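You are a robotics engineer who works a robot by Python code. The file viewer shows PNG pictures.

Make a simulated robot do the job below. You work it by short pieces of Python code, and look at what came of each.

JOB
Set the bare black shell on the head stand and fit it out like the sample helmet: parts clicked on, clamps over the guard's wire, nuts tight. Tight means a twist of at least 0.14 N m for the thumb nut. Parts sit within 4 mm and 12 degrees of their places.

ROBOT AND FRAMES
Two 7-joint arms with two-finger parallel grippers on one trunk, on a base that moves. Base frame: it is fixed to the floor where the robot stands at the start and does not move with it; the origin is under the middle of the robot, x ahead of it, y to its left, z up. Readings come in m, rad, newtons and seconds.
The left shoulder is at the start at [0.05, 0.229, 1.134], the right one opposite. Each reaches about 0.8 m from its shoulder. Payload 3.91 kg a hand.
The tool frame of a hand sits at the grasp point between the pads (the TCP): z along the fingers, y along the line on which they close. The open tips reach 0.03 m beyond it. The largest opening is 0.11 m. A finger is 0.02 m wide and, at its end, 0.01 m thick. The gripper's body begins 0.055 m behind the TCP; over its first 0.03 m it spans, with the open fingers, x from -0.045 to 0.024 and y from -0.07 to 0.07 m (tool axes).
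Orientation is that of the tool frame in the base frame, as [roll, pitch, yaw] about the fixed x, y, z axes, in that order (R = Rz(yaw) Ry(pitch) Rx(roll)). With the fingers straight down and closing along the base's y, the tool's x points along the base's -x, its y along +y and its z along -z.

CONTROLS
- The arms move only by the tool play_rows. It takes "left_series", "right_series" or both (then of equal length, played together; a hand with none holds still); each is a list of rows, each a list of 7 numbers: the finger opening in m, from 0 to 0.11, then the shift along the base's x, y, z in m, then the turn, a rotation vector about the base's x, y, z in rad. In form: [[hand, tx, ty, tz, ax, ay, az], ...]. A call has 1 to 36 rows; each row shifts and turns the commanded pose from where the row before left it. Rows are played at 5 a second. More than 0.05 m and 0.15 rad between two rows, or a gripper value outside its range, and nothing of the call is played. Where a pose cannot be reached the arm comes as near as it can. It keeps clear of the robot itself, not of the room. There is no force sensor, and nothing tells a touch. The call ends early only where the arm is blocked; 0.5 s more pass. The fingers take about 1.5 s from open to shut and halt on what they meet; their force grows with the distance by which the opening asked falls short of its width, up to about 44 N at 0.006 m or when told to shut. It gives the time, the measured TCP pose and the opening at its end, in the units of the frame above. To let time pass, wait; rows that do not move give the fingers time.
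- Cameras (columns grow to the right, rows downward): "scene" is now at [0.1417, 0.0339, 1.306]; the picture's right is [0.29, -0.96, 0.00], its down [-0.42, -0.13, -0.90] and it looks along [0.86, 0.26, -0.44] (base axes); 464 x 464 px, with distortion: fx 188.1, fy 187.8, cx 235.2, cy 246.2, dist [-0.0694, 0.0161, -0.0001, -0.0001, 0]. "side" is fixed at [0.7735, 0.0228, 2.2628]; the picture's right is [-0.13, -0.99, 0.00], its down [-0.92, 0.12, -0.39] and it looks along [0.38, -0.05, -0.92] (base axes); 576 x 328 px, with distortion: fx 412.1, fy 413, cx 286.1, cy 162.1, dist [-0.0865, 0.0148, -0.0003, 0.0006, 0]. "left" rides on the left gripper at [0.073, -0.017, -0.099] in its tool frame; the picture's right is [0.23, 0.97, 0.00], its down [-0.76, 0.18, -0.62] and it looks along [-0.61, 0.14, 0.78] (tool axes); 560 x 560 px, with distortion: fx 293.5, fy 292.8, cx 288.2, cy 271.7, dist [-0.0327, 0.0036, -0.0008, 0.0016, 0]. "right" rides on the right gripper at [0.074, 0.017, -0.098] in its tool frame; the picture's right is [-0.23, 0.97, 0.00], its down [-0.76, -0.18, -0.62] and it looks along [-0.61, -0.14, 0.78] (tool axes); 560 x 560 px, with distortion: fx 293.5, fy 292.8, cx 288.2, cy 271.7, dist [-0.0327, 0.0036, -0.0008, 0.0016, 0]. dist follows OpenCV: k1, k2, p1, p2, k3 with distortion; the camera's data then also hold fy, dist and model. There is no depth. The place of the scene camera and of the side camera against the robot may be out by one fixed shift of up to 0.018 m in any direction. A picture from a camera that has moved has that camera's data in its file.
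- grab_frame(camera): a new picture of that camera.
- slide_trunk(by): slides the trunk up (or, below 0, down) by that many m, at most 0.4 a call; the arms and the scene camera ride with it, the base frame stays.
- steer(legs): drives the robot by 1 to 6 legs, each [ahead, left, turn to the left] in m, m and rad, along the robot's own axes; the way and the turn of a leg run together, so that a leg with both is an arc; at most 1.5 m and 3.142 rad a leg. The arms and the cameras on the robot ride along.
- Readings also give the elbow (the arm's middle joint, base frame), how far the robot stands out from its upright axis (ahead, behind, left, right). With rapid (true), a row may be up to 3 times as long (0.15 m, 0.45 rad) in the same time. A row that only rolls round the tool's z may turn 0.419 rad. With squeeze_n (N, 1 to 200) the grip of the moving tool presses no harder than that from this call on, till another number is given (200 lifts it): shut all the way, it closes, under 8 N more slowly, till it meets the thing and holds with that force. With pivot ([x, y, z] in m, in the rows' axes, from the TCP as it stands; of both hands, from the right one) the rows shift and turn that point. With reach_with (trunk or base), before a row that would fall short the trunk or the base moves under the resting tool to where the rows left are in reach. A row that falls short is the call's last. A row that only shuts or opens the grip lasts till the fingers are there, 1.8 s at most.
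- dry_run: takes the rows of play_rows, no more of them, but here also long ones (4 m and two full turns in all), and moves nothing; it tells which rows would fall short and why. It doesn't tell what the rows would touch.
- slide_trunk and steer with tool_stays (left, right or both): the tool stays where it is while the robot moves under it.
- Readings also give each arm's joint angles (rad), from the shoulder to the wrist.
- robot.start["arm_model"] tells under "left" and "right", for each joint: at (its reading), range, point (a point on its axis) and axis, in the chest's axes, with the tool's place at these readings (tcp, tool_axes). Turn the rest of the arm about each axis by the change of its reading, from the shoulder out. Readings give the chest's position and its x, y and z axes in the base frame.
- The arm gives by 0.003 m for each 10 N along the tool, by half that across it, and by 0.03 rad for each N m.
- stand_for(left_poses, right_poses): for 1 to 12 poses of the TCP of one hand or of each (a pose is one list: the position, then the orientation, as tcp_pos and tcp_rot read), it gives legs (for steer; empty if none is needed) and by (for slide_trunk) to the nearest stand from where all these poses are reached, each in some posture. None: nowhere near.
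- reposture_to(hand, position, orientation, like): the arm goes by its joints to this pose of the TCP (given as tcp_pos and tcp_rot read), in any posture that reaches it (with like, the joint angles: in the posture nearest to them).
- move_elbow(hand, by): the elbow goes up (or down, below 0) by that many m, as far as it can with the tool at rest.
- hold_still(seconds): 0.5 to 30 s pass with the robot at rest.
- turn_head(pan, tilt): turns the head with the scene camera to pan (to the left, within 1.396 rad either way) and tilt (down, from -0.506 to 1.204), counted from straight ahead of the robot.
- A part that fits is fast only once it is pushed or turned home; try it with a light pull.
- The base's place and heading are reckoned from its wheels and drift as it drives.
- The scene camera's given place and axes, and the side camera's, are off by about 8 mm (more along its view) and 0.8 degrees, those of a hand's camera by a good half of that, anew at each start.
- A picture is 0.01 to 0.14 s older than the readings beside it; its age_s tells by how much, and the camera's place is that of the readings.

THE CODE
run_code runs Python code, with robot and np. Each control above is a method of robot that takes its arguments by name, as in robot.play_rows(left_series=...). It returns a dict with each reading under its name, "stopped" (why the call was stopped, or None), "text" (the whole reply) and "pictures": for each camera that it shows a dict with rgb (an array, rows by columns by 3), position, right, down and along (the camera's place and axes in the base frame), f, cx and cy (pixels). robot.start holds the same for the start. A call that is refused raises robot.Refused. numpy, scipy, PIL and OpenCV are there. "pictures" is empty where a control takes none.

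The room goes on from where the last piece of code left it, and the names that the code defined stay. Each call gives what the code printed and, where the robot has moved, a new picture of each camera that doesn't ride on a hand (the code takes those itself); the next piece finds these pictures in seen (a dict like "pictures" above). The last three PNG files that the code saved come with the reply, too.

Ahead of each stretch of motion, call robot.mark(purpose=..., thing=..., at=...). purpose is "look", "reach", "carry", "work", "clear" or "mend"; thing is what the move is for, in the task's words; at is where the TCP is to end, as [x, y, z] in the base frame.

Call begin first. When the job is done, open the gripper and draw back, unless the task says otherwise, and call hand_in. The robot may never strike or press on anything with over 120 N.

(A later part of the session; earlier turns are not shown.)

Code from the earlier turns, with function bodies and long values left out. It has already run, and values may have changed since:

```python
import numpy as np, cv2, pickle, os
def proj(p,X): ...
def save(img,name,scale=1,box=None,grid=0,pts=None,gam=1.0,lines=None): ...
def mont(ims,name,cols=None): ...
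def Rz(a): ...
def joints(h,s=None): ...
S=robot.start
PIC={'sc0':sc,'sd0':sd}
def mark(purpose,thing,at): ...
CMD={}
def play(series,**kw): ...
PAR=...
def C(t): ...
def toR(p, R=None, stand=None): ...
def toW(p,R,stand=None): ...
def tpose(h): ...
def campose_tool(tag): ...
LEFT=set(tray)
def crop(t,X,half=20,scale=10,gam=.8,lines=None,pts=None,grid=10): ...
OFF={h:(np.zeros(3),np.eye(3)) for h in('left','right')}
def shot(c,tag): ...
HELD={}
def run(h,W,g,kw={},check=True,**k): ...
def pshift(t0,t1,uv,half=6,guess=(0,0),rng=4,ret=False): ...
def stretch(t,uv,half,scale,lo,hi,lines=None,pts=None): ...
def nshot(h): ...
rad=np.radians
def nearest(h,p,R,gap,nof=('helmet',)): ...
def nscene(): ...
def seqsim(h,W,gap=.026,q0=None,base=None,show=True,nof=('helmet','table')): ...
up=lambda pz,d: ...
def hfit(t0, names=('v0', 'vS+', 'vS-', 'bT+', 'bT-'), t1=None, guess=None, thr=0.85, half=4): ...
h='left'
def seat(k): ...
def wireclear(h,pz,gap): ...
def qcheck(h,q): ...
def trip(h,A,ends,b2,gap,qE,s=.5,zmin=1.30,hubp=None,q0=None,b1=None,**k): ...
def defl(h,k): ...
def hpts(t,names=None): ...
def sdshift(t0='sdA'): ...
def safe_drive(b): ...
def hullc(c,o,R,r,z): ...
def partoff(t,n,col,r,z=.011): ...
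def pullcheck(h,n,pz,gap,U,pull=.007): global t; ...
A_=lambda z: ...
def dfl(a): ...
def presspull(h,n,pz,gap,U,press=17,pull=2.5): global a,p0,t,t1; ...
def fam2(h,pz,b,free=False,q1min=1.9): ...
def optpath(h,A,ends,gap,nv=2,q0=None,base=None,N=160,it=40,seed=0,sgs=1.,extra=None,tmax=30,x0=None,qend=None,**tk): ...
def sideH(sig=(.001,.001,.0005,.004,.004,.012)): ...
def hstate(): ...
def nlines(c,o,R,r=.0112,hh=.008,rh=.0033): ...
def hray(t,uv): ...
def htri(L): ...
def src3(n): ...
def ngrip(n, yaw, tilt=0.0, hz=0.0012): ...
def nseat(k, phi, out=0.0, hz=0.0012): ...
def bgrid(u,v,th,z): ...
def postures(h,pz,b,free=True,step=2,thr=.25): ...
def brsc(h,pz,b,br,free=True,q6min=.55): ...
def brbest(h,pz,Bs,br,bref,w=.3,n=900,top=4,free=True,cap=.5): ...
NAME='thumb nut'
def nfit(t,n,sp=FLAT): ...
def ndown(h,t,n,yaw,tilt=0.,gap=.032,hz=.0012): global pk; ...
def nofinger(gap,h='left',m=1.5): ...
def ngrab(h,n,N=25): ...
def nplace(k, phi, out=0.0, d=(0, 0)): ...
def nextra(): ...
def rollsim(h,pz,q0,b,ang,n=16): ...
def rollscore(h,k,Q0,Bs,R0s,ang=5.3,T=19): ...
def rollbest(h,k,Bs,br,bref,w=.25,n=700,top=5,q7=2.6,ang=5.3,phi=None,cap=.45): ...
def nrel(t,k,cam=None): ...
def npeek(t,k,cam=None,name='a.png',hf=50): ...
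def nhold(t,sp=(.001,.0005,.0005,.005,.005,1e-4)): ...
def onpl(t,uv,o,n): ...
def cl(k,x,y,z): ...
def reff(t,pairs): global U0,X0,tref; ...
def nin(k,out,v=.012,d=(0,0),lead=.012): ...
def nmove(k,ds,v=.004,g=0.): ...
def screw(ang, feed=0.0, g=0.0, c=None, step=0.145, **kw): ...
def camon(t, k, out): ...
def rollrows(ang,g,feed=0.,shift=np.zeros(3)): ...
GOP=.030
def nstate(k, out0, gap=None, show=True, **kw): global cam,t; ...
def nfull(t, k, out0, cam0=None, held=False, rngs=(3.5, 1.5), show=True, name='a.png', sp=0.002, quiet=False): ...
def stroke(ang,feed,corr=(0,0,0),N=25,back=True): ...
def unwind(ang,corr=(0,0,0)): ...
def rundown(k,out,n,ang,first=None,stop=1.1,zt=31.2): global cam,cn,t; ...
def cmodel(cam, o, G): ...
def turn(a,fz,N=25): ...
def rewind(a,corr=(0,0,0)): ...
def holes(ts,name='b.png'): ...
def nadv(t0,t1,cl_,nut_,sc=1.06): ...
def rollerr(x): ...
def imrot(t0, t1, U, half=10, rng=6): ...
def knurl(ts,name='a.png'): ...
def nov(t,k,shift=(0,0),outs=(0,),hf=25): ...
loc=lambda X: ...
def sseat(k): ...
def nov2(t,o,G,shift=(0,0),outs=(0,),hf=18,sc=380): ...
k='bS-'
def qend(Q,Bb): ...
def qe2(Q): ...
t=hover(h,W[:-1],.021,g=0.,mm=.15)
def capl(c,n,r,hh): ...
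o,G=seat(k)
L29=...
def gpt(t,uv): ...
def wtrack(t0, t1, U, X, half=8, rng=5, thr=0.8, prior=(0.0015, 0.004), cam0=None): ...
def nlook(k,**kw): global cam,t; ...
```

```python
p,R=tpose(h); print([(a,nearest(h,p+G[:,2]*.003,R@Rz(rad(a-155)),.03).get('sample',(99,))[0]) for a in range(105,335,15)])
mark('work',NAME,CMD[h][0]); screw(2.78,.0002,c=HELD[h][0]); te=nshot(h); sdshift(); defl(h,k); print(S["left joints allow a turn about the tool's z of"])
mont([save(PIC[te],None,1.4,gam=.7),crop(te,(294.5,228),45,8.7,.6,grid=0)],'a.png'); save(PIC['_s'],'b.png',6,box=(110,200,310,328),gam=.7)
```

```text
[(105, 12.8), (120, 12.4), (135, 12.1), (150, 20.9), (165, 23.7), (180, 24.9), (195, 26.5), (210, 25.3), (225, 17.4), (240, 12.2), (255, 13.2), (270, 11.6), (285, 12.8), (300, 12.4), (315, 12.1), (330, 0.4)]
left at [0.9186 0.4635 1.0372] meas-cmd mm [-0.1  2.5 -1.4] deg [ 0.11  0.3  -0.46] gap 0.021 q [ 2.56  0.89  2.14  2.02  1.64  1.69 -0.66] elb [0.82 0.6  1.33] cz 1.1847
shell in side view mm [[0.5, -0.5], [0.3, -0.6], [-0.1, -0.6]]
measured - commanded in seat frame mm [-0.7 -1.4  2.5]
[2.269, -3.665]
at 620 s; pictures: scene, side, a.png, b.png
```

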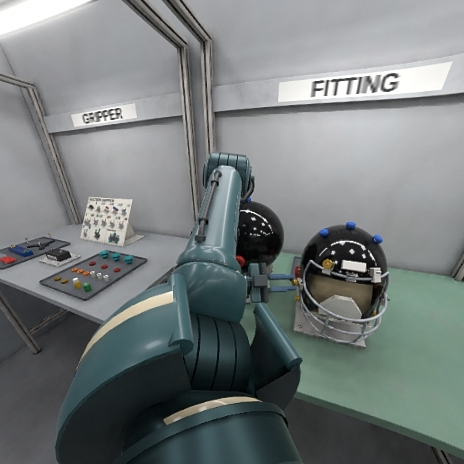

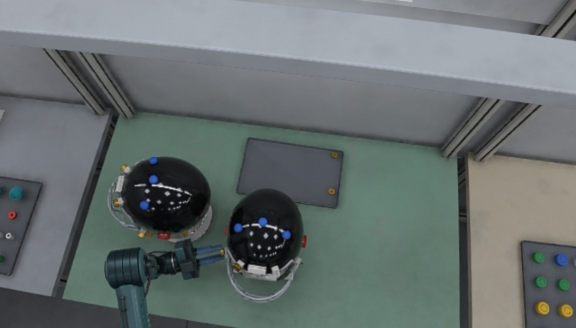

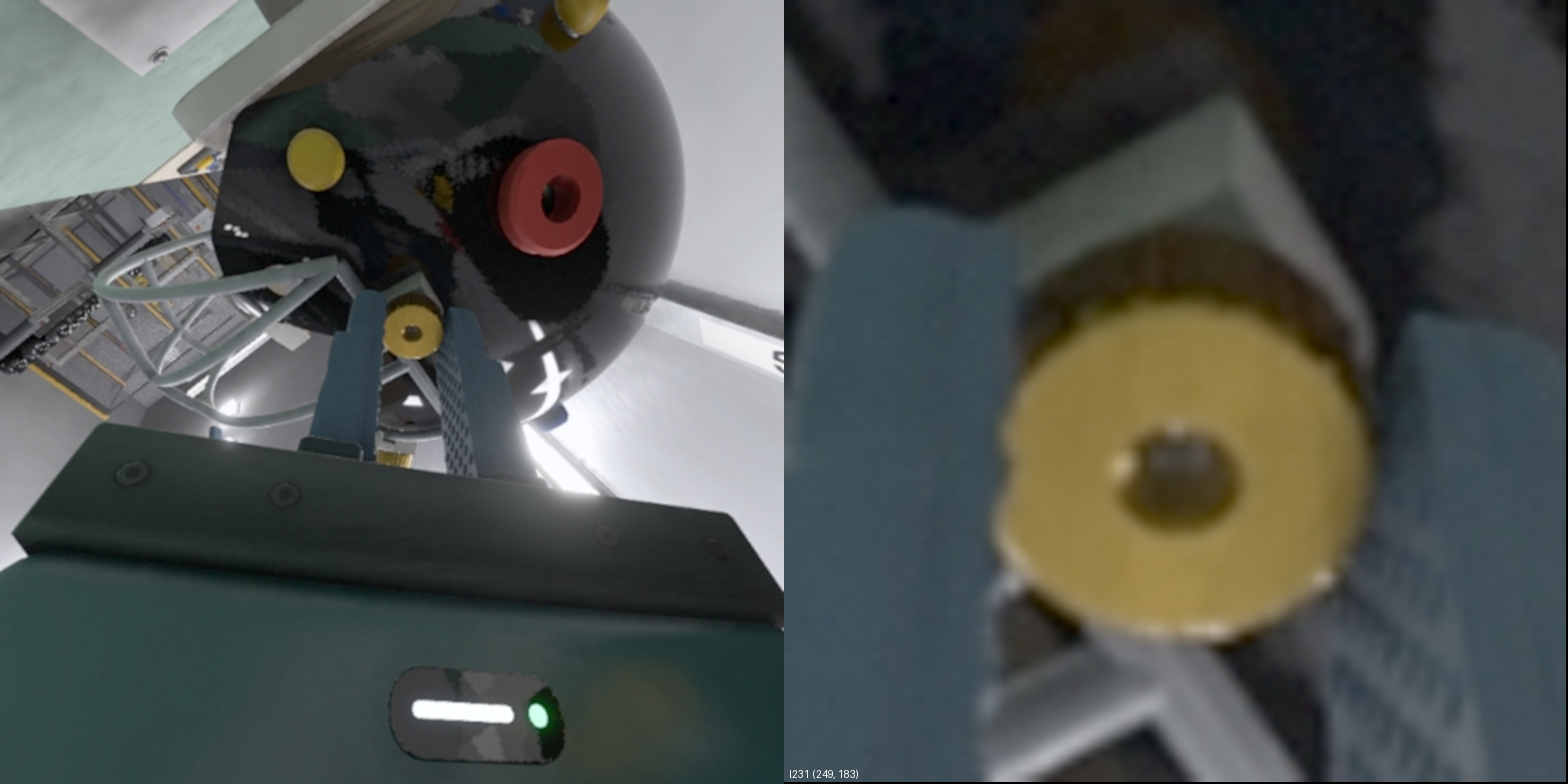

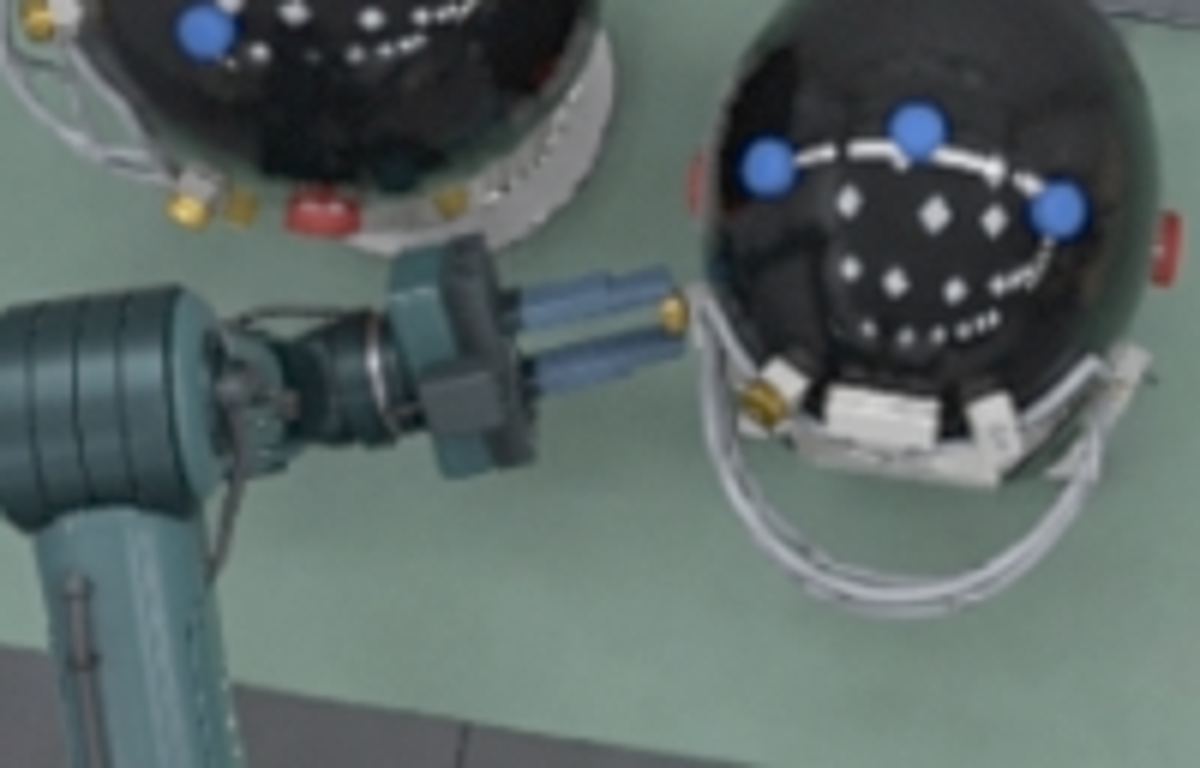

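```python
nmove(k,[(0,0,4.)],v=.003); t=nshot(h); sdshift(); defl(h,k)
print('clamp',[pshift(te,t,u,6,(0,0),5).round(2).tolist() for u in[(300,196),(311,210),(285,200)]],'nut',pshift(te,t,(294,238),8).round(2),'caps',[pshift(te,t,u,12,(0,0),6).round(2).tolist() for u in[(225,113),(393,140)]])
```

```text
left at [0.9196 0.4626 1.0376] meas-cmd mm [ 2.1 -2.2 -1. ] deg [ 0.01  0.21 -0.28] gap 0.021 q [ 2.56  0.89  2.13  2.02  1.64  1.69 -0.67] elb [0.82 0.6  1.33] cz 1.1862
shell in side view mm [[0.7, 0.2], [0.6, 0.1], [0.3, 0.1]]
measured - commanded in seat frame mm [-1.3 -1.  -2.8]
clamp [[-0.18, -0.17], [0.32, 0.18], [-0.23, -0.03]] nut [-0.12 -0.07] caps [[-2.23, 0.33], [-1.12, -2.99]]
at 621 s; pictures: scene, side
```

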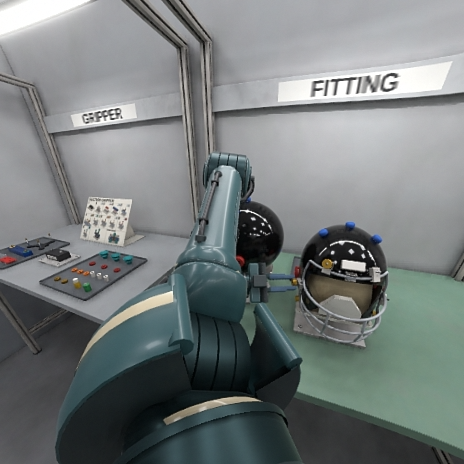

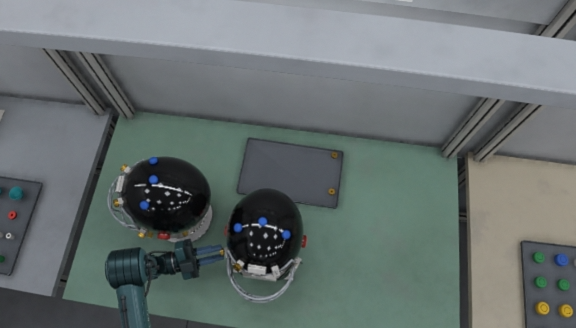

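```python
t=rewind(3.48,(.37,.14,2.6)); sdshift(); out,cn,cam=nfull(t,k,6)
```

```text
l233 start q [2.63 0.92 2.12 2.03 1.61 1.63 2.81]
shell in side view mm [[0.7, 0.2], [0.6, 0.1], [0.3, 0.1]]
l233 n 16+44 cam shift [-1.   0.8  2.3] clamp turn 0.2 nut over clamp 5.00 +-0.25 axis point in tool [-0.02 -0.86 28.35]
at 624 s; pictures: scene, side, a.png
```

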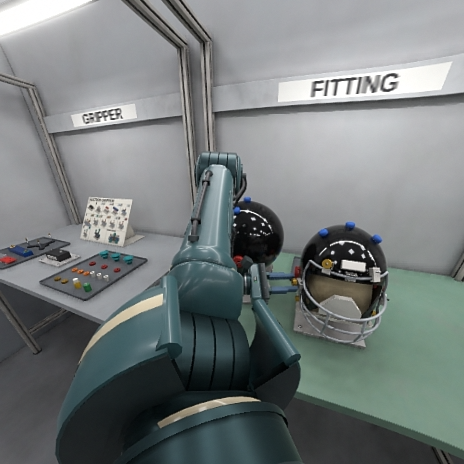

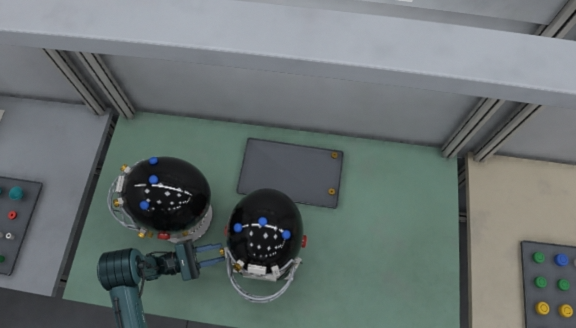

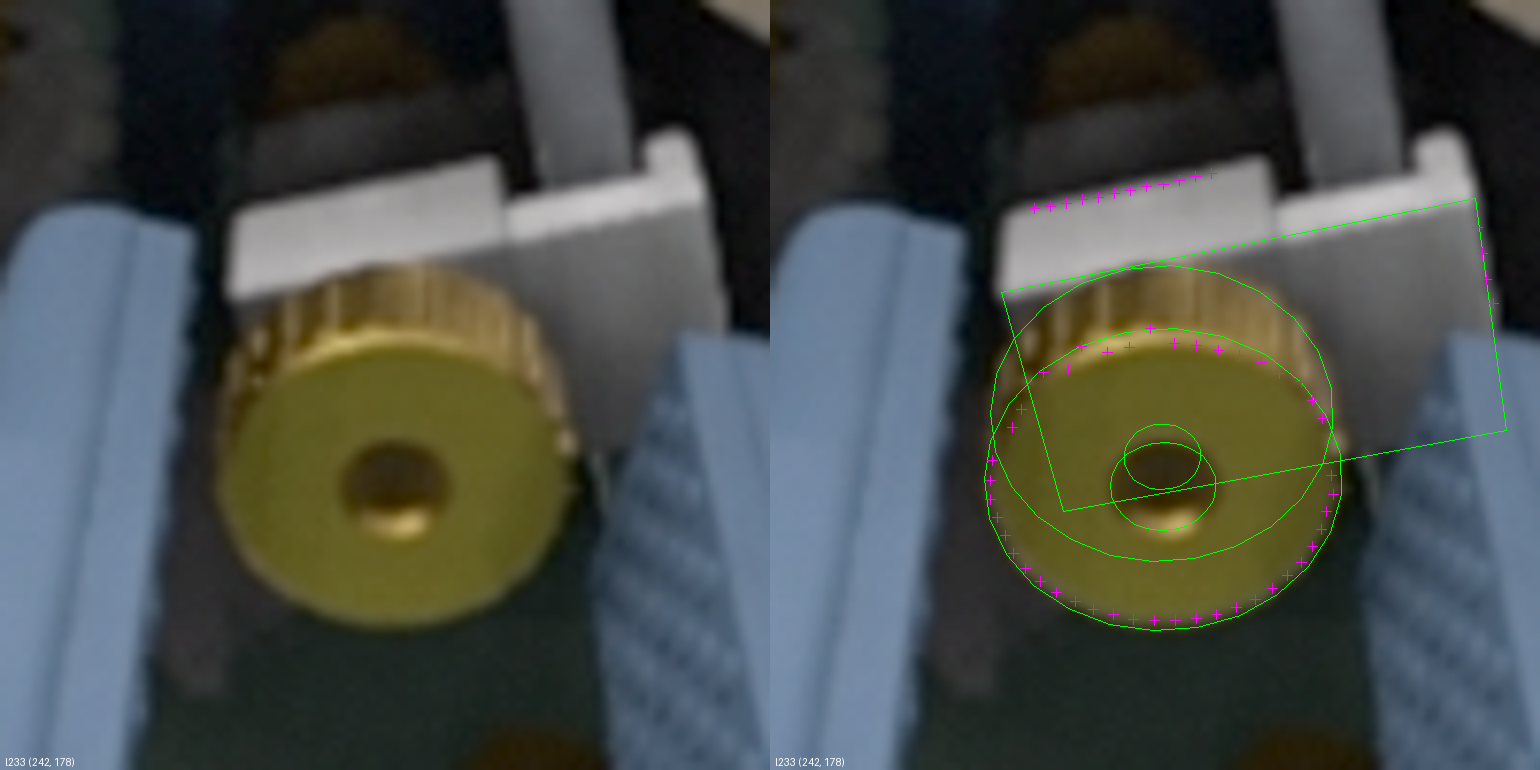

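```python
o,G=seat(k)
for x in['l228','l229','l230','l231','l232','l233']:
    p,R=campose_tool(x); pc=toW(*PIC[x]['cmd'][h])[0]; print(x,'tip centre in seat frame: measured',((G.T@(p+R[:,2]*.03-o)-[0,0,.0113])*1e3).round(1),'commanded',((G.T@(pc+R[:,2]*.03-o)-[0,0,.0113])*1e3).round(1))
print(wireclear(h,tpose(h),.03))
```

```text
l228 tip centre in seat frame: measured [ 0.5  0.  11.4] commanded [ 1.6  1.1 10.5]
l229 tip centre in seat frame: measured [ 0.7 -0.1  6.7] commanded [1.5 1.1 7. ]
l230 tip centre in seat frame: measured [ 0.8 -0.1  6.4] commanded [1.6 1.2 5. ]
l231 tip centre in seat frame: measured [ 1.  -0.7  7.2] commanded [1.3 0.7 4.8]
l232 tip centre in seat frame: measured [ 0.5 -0.   6.5] commanded [1.2 0.7 8.8]
l233 tip centre in seat frame: measured [0.5 0.9 5.6] commanded [1.4 1.  6.2]
0.010029507358936028
at 624 s; pictures: none, as the robot has not moved
```

```python
L29+='''
def turn(a,fz,N=25,corr=None):
    pre=[] if corr is None else [[GOP-.0035,*map(float,CMD[h][1]@np.array(corr,float)*1e-3),0,0,0]]
    r=play({h:pre+[[0.,0,0,0,0,0,0]]+rollrows(a,0.,fz*1e-3)},squeeze_n=N); tt=nshot(h); print(tt,'end q',joints(h).round(2),'gap',S[h+'_finger_gap'],'roll lag %.2f'%rollerr(tt)[2]); sdshift(); assert not r.get('stopped'); return tt
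'''
exec(L29); open('lib29.py','w').write(L29)
ts=[t]; es=[te]; CLP=[(273,207),(306,201),(330,198)]; NTP=[(293,245),(280,254),(305,255)]
for i in range(3):
    te=turn(3.48,.6,corr=(-.9,-.6,0) if i==0 else None); t=rewind(3.48); nadv(ts[-1],t,CLP,NTP); ts.append(t); es.append(te)
out,cn,cam=nfull(t,k,4); holes(ts)
```

```text
l234 end q [ 2.55  0.89  2.14  2.02  1.64  1.7  -0.67] gap 0.02 roll lag 0.32
shell in side view mm [[0.7, 0.1], [0.6, 0.1], [0.3, 0.0]]
l235 start q [2.63 0.92 2.12 2.02 1.61 1.62 2.81]
l233 l235 clamp [ 1.65 -1.98] nut [ 1.22 -1.85] advance -0.12 mm
l236 end q [ 2.57  0.9   2.14  2.02  1.63  1.67 -0.67] gap 0.0211 roll lag 0.03
shell in side view mm [[0.4, 0.3], [0.4, 0.4], [-0.1, 0.3]]
l237 start q [2.64 0.92 2.12 2.03 1.61 1.61 2.82]
l235 l237 clamp [0.45 0.65] nut [0.6  0.19] advance 0.43 mm
l238 end q [ 2.56  0.9   2.15  2.02  1.64  1.68 -0.67] gap 0.0201 roll lag -0.14
shell in side view mm [[0.5, 0.1], [0.4, 0.2], [0.3, 0.1]]
l239 start q [2.64 0.92 2.12 2.02 1.61 1.61 2.81]
l237 l239 clamp [-0.97 -0.04] nut [-1.44 -0.29] advance 0.24 mm
l239 n 17+44 cam shift [-0.4  0.9  1.7] clamp turn -0.1 nut over clamp 3.88 +-0.24 axis point in tool [ 1.55 -0.86 27.84]
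at 642 s; pictures: scene, side, a.png, b.png
```

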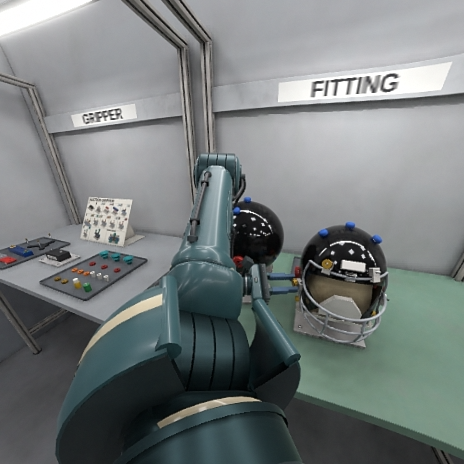

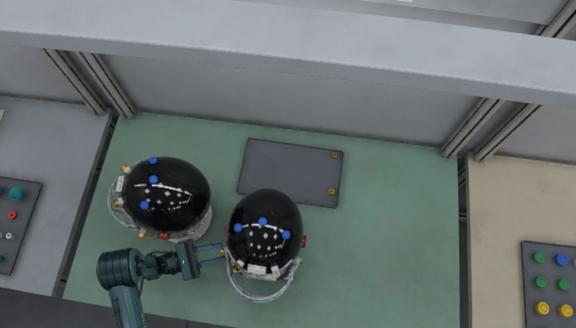

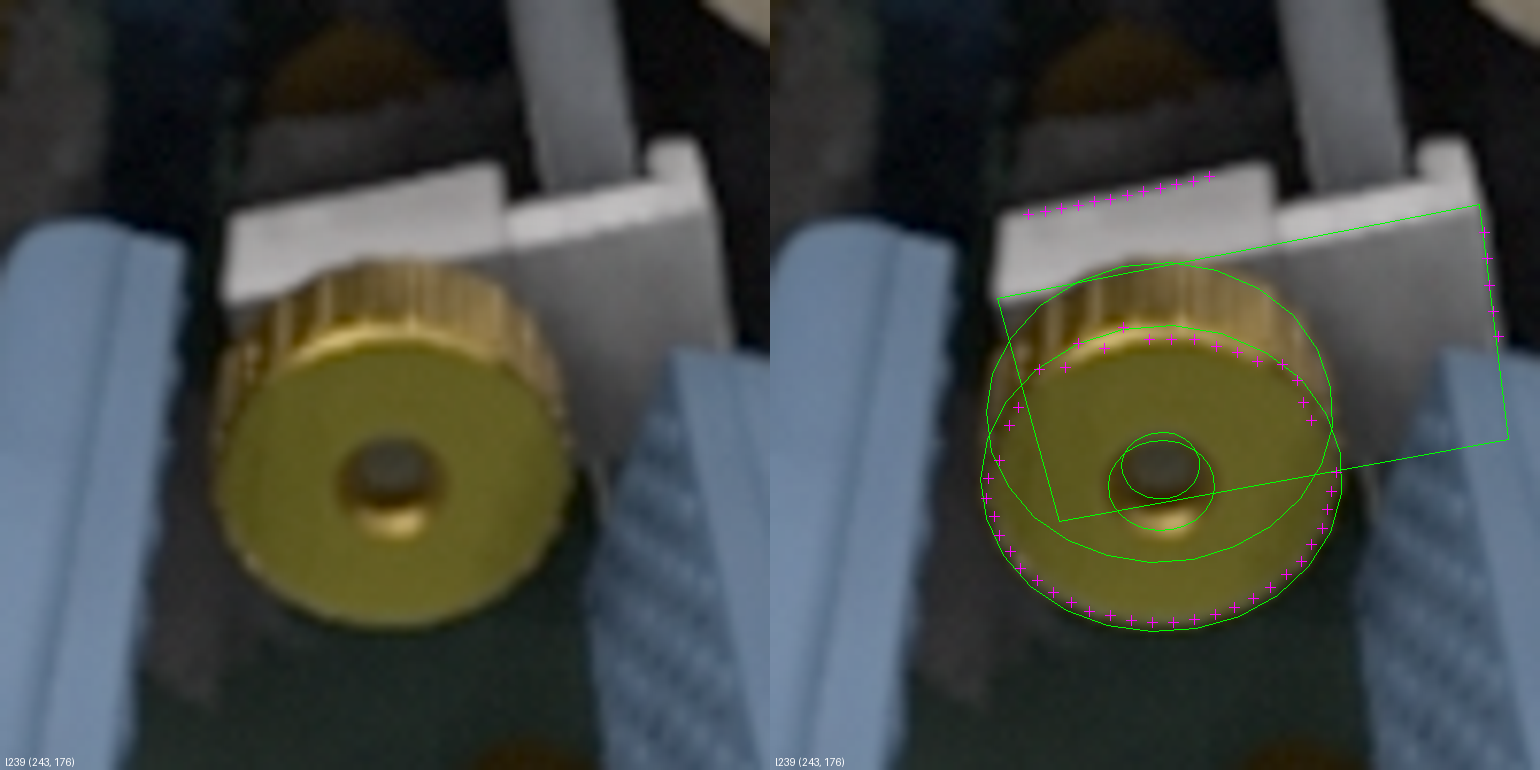

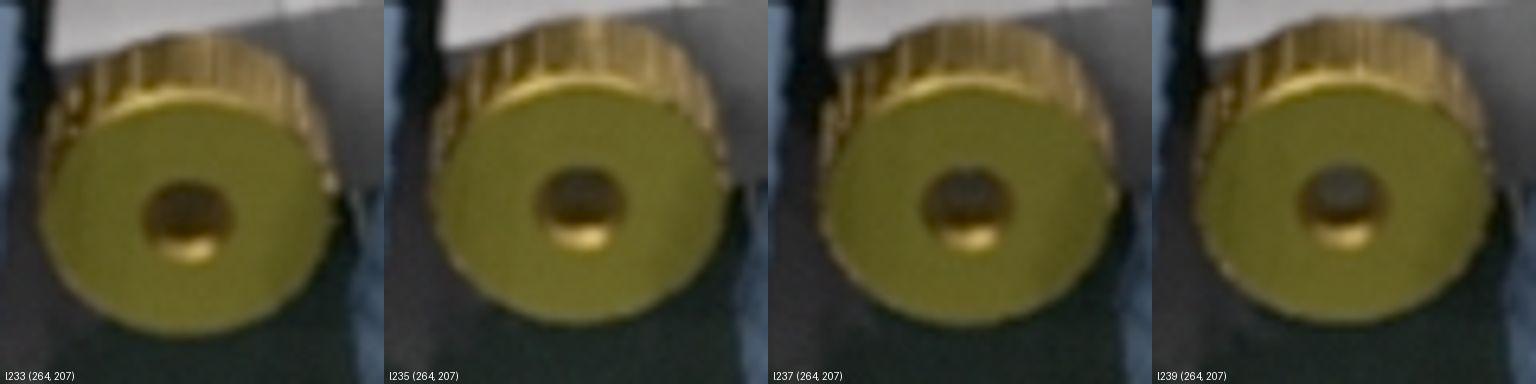

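```python
for i in range(3):
    te=turn(3.48,.15); t=rewind(3.48); nadv(ts[-1],t,CLP,NTP); ts.append(t); es.append(te)
out,cn,cam=nfull(t,k,2.5,show=False); holes(ts[-4:]); knurl(ts[-6:]); holes(es[-4:],'c.png')
```

```text
l240 end q [ 2.56  0.89  2.15  2.02  1.64  1.68 -0.67] gap 0.0211 roll lag -0.09
shell in side view mm [[0.2, 0.3], [0.1, 0.3], [-0.2, 0.3]]
l241 start q [2.64 0.92 2.12 2.03 1.61 1.62 2.82]
l239 l241 clamp [0.5  1.29] nut [0.44 0.89] advance 0.39 mm
l242 end q [ 2.56  0.89  2.15  2.02  1.64  1.68 -0.66] gap 0.0203 roll lag -0.20
shell in side view mm [[0.1, 0.4], [0.0, 0.4], [-0.2, 0.3]]
l243 start q [2.64 0.92 2.12 2.03 1.61 1.62 2.81]
l241 l243 clamp [ 0.78 -1.18] nut [ 0.91 -1.81] advance 0.59 mm
l244 end q [ 2.58  0.9   2.14  2.02  1.63  1.67 -0.66] gap 0.0208 roll lag -0.14
shell in side view mm [[0.2, 0.5], [0.1, 0.4], [-0.1, 0.2]]
l245 start q [2.65 0.92 2.12 2.03 1.61 1.61 2.81]
l243 l245 clamp [0.8  0.52] nut [0.44 0.17] advance 0.33 mm
l245 n 16+44 cam shift [-1.2  0.9  2. ] clamp turn 0.2 nut over clamp 2.41 +-0.23 axis point in tool [ 1.69  0.24 28.63]
at 661 s; pictures: scene, side, b.png, a.png, c.png
```

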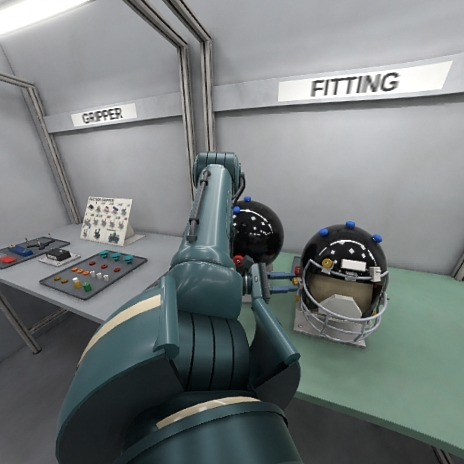

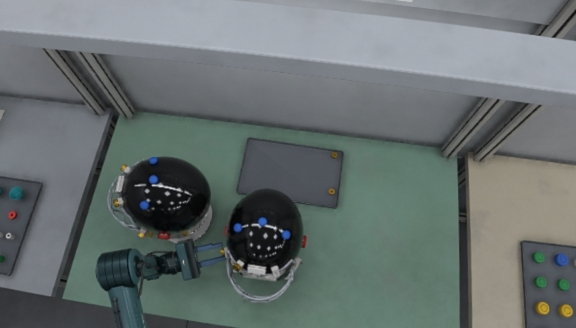

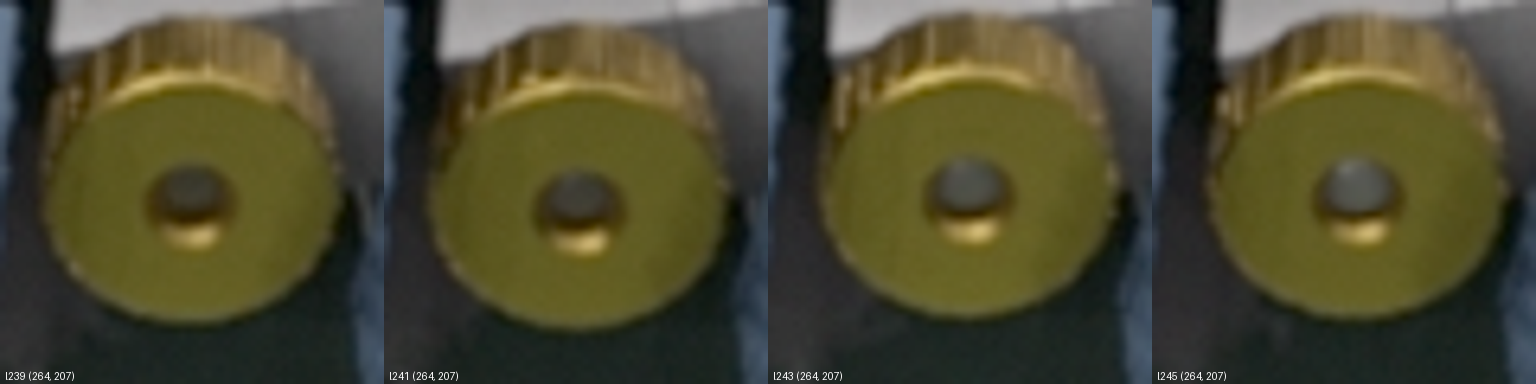

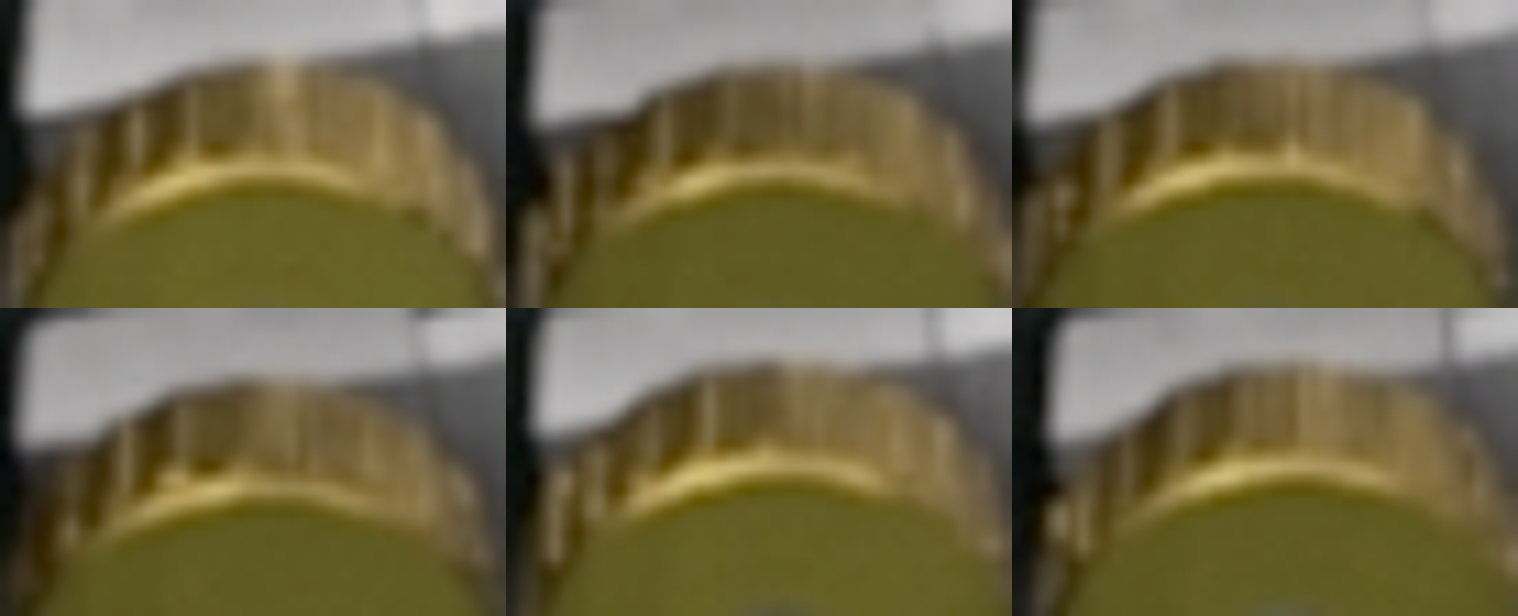

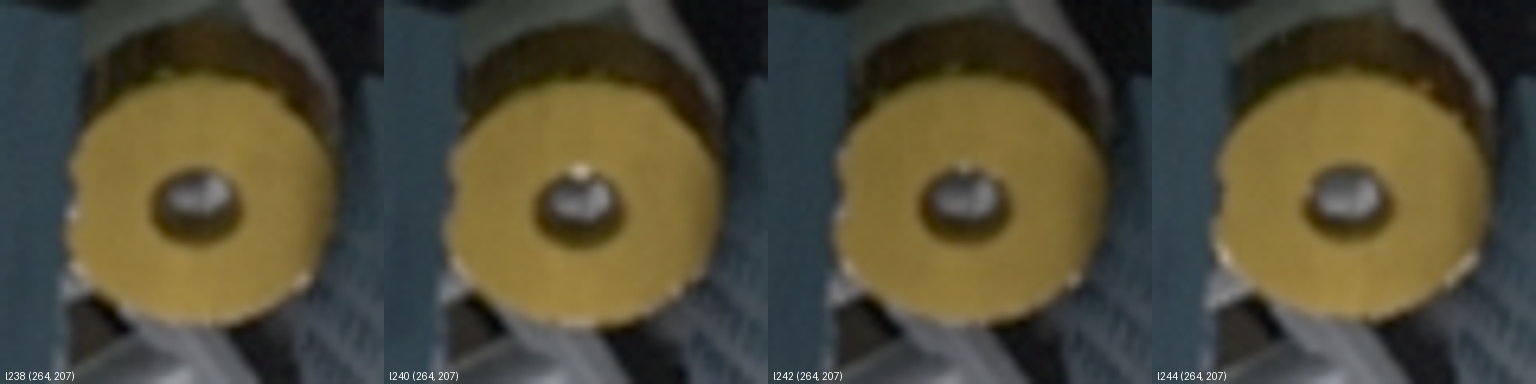

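```python
L29+='''
def finish(a,b=.58,fz=0.,US=(),UH=()):
    # a fast part at 25 N, then a slow one with the full grip; the wrist's spring on opening tells the twist
    if a: play({h:[[0.,0,0,0,0,0,0]]+rollrows(a,0.,fz*1e-3)},squeeze_n=25); t0=nshot(h)
    else: t0=None; play({h:[[0.,0,0,0,0,0,0]]},squeeze_n=200)
    screw(b,0.,squeeze_n=200); tf=nshot(h); sdshift(); play({h:[[GOP,0,0,0,0,0,0]]}); to=nshot(h); sdshift()
    print('roll lag shut',rollerr(tf).round(2),'open',rollerr(to).round(2))
    if len(US): print('turn of the hand on opening, by fixed things',imrot(tf,to,US).round(2))
    if len(UH): print('by the shell',imrot(tf,to,UH).round(2))
    return t0,tf,to
'''
exec(L29)
US=[(113,38),(128,82),(30,160),(60,262),(535,222),(20,250)]; UH=[(225,113),(393,140),(415,15),(72,200),(240,188),(110,268)]
t0,tf,to=finish(2.9,US=US,UH=UH); holes([es[-1],tf,to],'c.png'); knurl([es[-1],tf,to])
```

```text
left at [0.9216 0.4585 1.0372] meas-cmd mm [ 2.  -1.8 -1.1] deg [-0.39  0.26  0.03] gap 0.0204 q [ 2.57  0.9   2.15  2.02  1.64  1.67 -0.67] elb [0.82 0.6  1.33] cz 1.1857
shell in side view mm [[-4.1, 1.0], [-1.9, 0.4], [-11.2, 1.2]]
shell in side view mm [[2.0, 2.7], [1.6, 2.4], [0.8, 2.4]]
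roll lag shut [-0.22 -0.18 -0.37] open [-0.09 -0.15  0.21]
[1.2 3.2] [1.5 3.9] [2.1 2.5] [2.1 1.5] [5.1 0. ] [2.6 1.8] 
turn of the hand on opening, by fixed things [0.17 0.19 0.39]
[-4.8 -6. ] [-0.5  6. ] 
by the shell [-1.78  0.8   4.01]
at 666 s; pictures: scene, side, c.png, a.png
```

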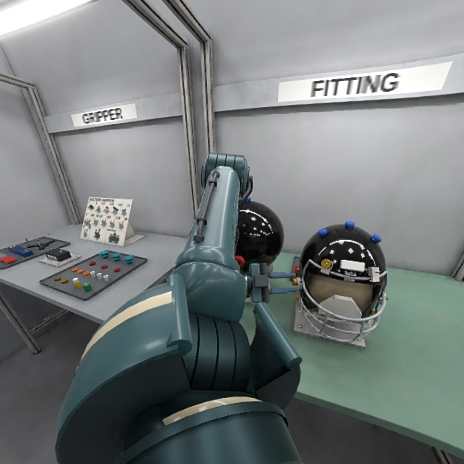

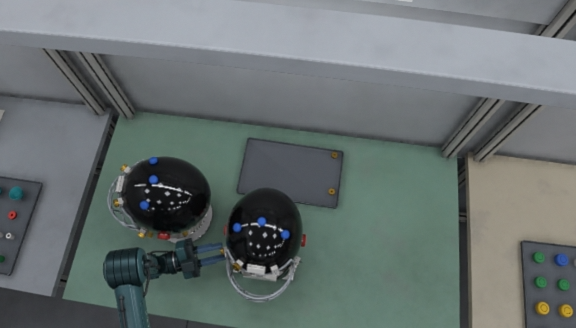

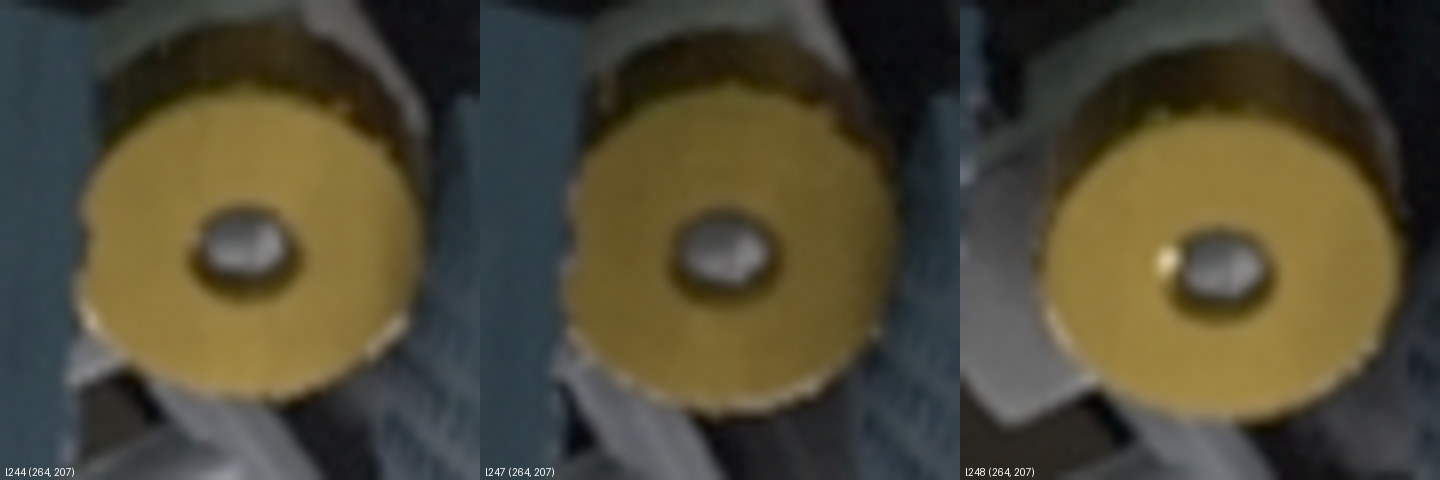

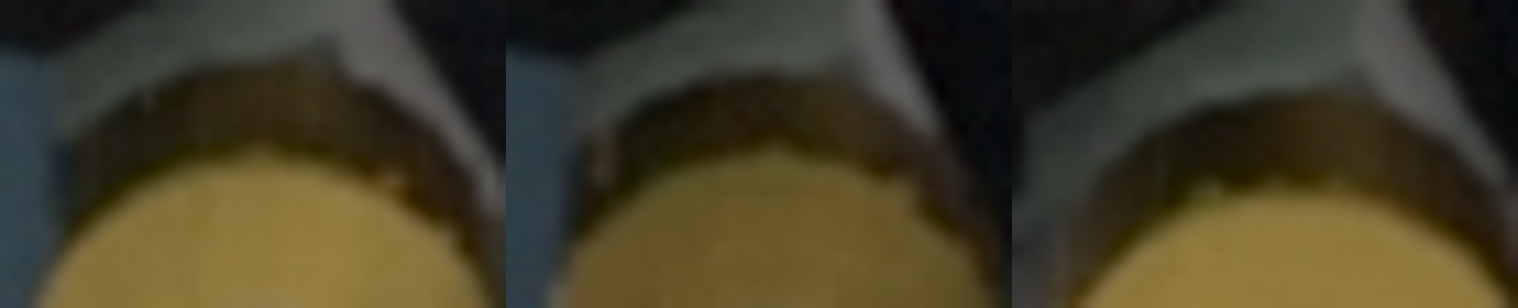

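```python
mont([save(PIC[x],None,.92,gam=.6) for x in(es[-1],tf,to)],'a.png'); print(t0); tsn=nscene()
x=hfit('sd15',names=('v0','vS+','vS-')); print(x)
save(PIC[tsn],'b.png',6,box=(270,210,410,360),gam=.8,pts=hpts(tsn))
print([pshift(es[-1],t0,u,12,(0,0),8).round(1).tolist() for u in UH])
```

```text
l246
v0 [3.6 0.6] 0.95 vS+ [2.9 0.5] 0.89 vS- [4.3 0.6] 0.98 -> [3.6 0.4] yaw -0.6
[ 0.0036  0.0004 -0.0109]
[[8.0, 0.8], [6.9, -7.5], [8.0, -8.0], [-2.0, -8.0], [4.9, 4.7], [8.0, -4.3]]
at 666 s; pictures: a.png, b.png
```

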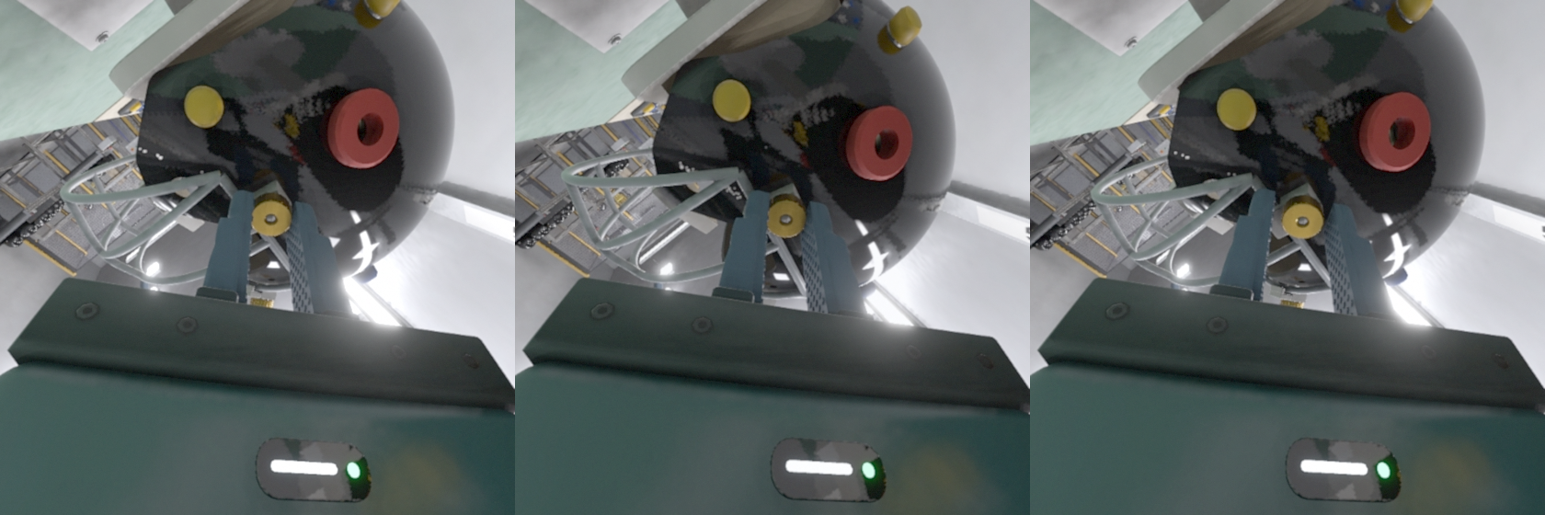

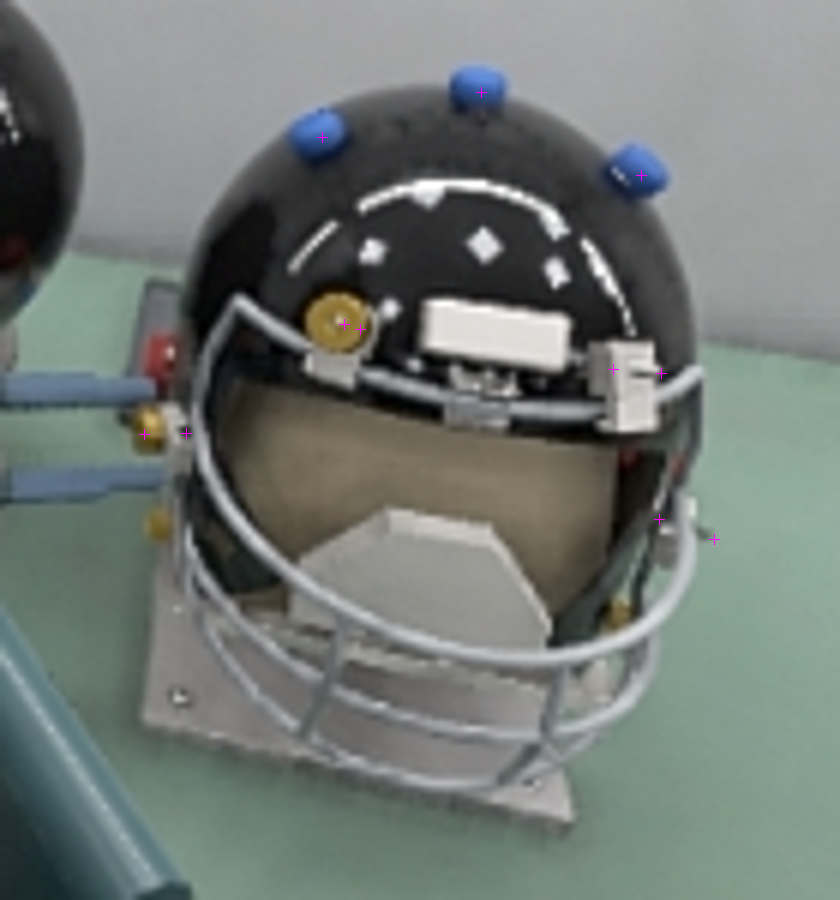

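```python
sideH(); hstate(); OFF[h]=(np.zeros(3),np.eye(3))
n='N4'; YAW=rad(90); pk=ngrip(n,YAW); hv=up(pk,.05); b2=np.array([.44,.2,-1.12,1.18]); s_,qE=brsc(h,hv,b2,1,False); print(s_,qE)
o,G=seat(k); p,R=tpose(h)
A=[(p,R),(p+G[:,2]*.010,R),(p+G[:,2]*.022+G[:,0]*.018,R@Rz(-.7))]
_=seqsim(h,A,.03); print([round(wireclear(h,x,.03)*1e3,1) for x in A])
res=[]
for s_,sd in[(.4,0),(.6,1)]:
    r=trip(h,A,[hv,pk],b2,.031,qE,s=s_,seed=sd,it=50,tmax=55,m=1.0,arm=1.3); res.append(r); print(r['s'],r['q'].round(2),r['qe'].round(2))
```

```text
v0 [3.6 0.6] 0.95 vS+ [2.9 0.5] 0.89 vS- [4.3 0.5] 0.98 -> [3.6 0.4] yaw -0.6
H [0.9979 0.3276 1.0747] [0.   0.   0.42] base [ 0.3383  0.4351 -0.9228  1.1857]
0.6531932197695642 [1.7208 0.4563 1.8767 0.9497 1.2382 1.3539 1.3422]
1 m 0.30 arm 0.038 self 7.99 err 1.5 [ 2.57  0.9   2.1   2.03  1.62  1.71 -0.68] {'sample': (6.3, [24, 61, -102])}
2 m 0.27 arm 0.043 self 8.00 err 1.5 [ 2.58  0.9   2.06  2.09  1.59  1.74 -0.04] {'sample': (5.7, [24, 61, -102])}
[np.float64(6.4), np.float64(16.4), np.float64(23.0)]
cem 50 its best 0.818
m 1.06 arm 1.52 self 4.46 body 1.00 fing 1.11 err 1.48 el 3.60 rows 11 q [2.62 0.11 1.66 1.69 1.37 1.63 1.19]
m 1.43 arm 1.30 self 4.63 body 1.20 fing 3.28 err 1.49 el 1.89 rows 8 q [1.66 0.28 2.   1.01 1.24 1.24 1.45]
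[1. 1. 1. 1. 1.] b2 [ 0.474  0.263 -1.092  1.18 ] drive 0.26 hub [0.979 0.485 1.274] -> [1.115 0.204 1.268]
1.0 [2.62 0.11 1.66 1.69 1.37 1.63 1.19] [1.66 0.28 2.   1.01 1.24 1.24 1.45]
cem 50 its best 0.817
m 1.12 arm 1.52 self 4.81 body 1.00 fing 1.29 err 1.49 el 3.32 rows 11 q [2.57 0.2  1.6  1.58 1.35 1.63 1.12]
m 2.01 arm 1.31 self 4.92 body 1.14 fing 2.86 err 1.48 el 1.46 rows 8 q [1.6  0.38 1.96 0.84 1.27 1.3  1.49]
[1. 1. 1. 1. 1.] b2 [ 0.449  0.249 -1.085  1.18 ] drive 0.26 hub [1.004 0.522 1.265] -> [1.12  0.227 1.259]
1.0 [2.57 0.2  1.6  1.58 1.35 1.63 1.12] [1.6  0.38 1.96 0.84 1.27 1.3  1.49]
at 666 s; pictures: none, as the robot has not moved
```

```python
r=res[1]; shot('side','sdA'); mark('clear',NAME,toR(r['W1'][-1][0]))
run(h,r['W1'],.030,blend=.008); qcheck(h,r['q']); t=nshot(h); sdshift(); tcl=t; c=C(t); u=proj(c,cl(k,0,0,12)); print(t,u)
p_=C('sdA'); print('sample',[pshift('sdA','_s',proj(p_,PAR['p',n_]),5).round(2) for n_ in('mB0','mBL','mR')])
mont([save(PIC[t],None,1.35,gam=.7),crop(t,u,40,9.4,.7,grid=0)],'a.png')
```

```text
left at [1.0064 0.5087 1.2647] meas-cmd mm [ 2.6 -0.9 -0.1] deg [-0.19  0.22 -0.01] gap 0.0304 q [2.56 0.21 1.61 1.57 1.36 1.64 1.13] elb [0.71 0.46 1.43] cz 1.1857
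q diff [-0.01  0.    0.   -0.01  0.01  0.    0.01] margin 0.37
shell in side view mm [[-1.5, 0.4], [-1.4, 0.2], [-2.3, 0.1]]
l249 [161.5451 -88.4909]
sample [array([-0.9,  0.5]), array([2.66, 1.66]), array([-0.13,  0.01])]
at 670 s; pictures: scene, side, a.png
```

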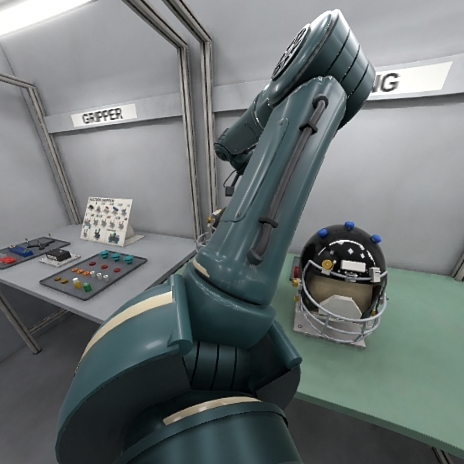

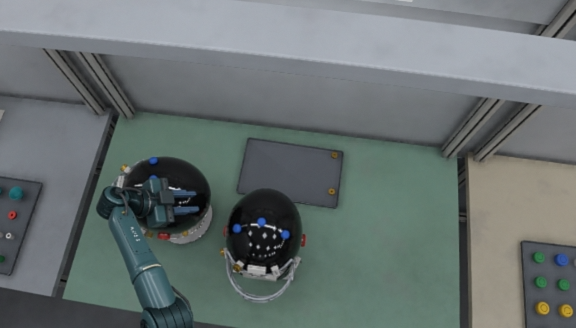

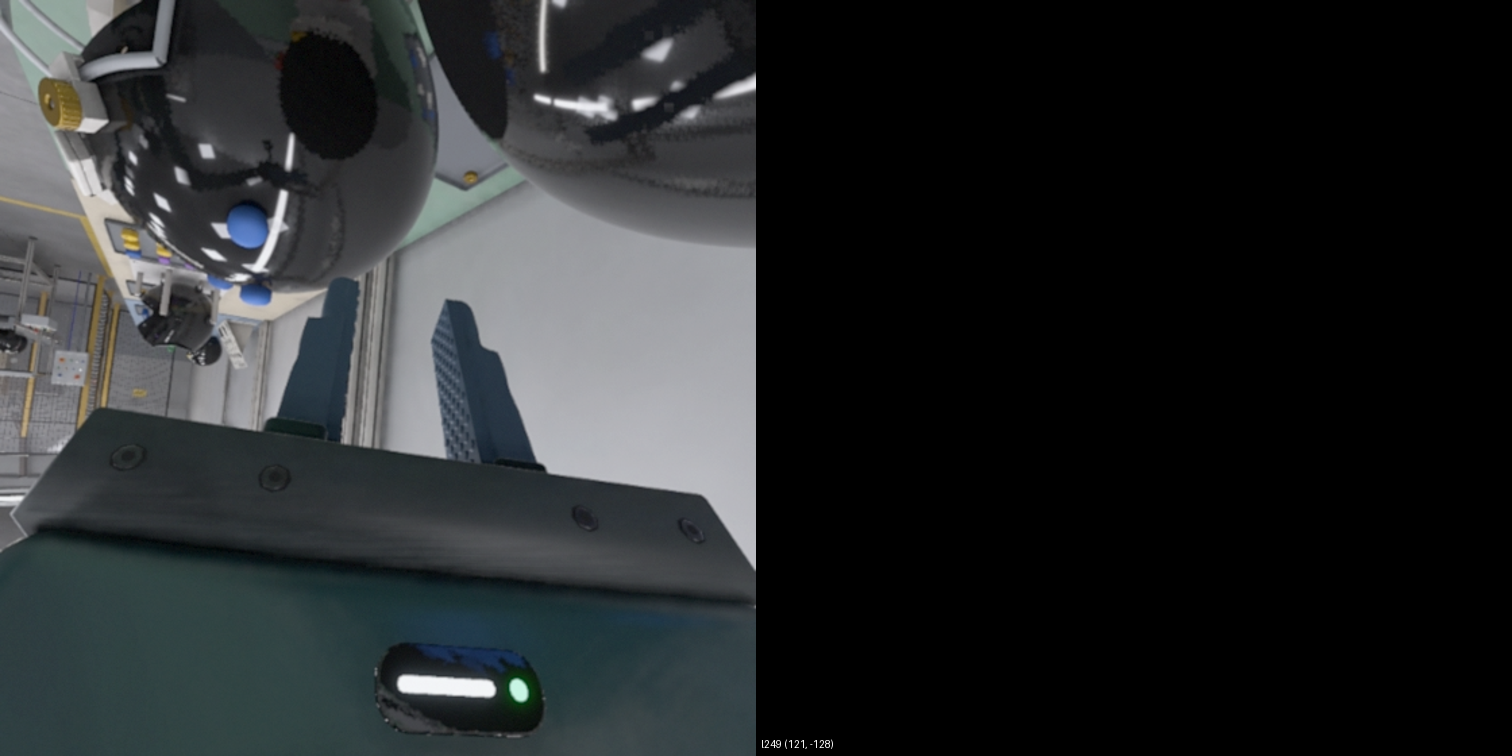

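```python
mark('reach',NAME,toR(pk[0]))
t=safe_drive(r['b2']+[.005,0,0,0]); c=C(t); print([proj(c,PAR['p',x]).round() for x in sorted(LEFT)]); sdshift()
print('sample',[pshift('sdA','_s',proj(p_,PAR['p',n_]),5).round(2) for n_ in('mB0','mBL','mR')])
save(PIC[t],'a.png',1.6,gam=.8,pts=[proj(c,PAR['p',x]) for x in sorted(LEFT)],grid=40)
```

```text
drive clearance 0.044
legs [[ 0.219 -0.002 -0.157]] base [ 0.4547  0.2481 -1.086   1.1856] stand 28 t 671.6
l250
[array([474., -28.]), array([370., -91.])]
shell in side view mm [[-1.2, 0.7], [-1.3, -10.9], [-2.3, 0.6]]
sample [array([-0.04, -0.02]), array([-0.02,  0.04]), array([-0.49, -0.04])]
at 672 s; pictures: scene, side, a.png
```

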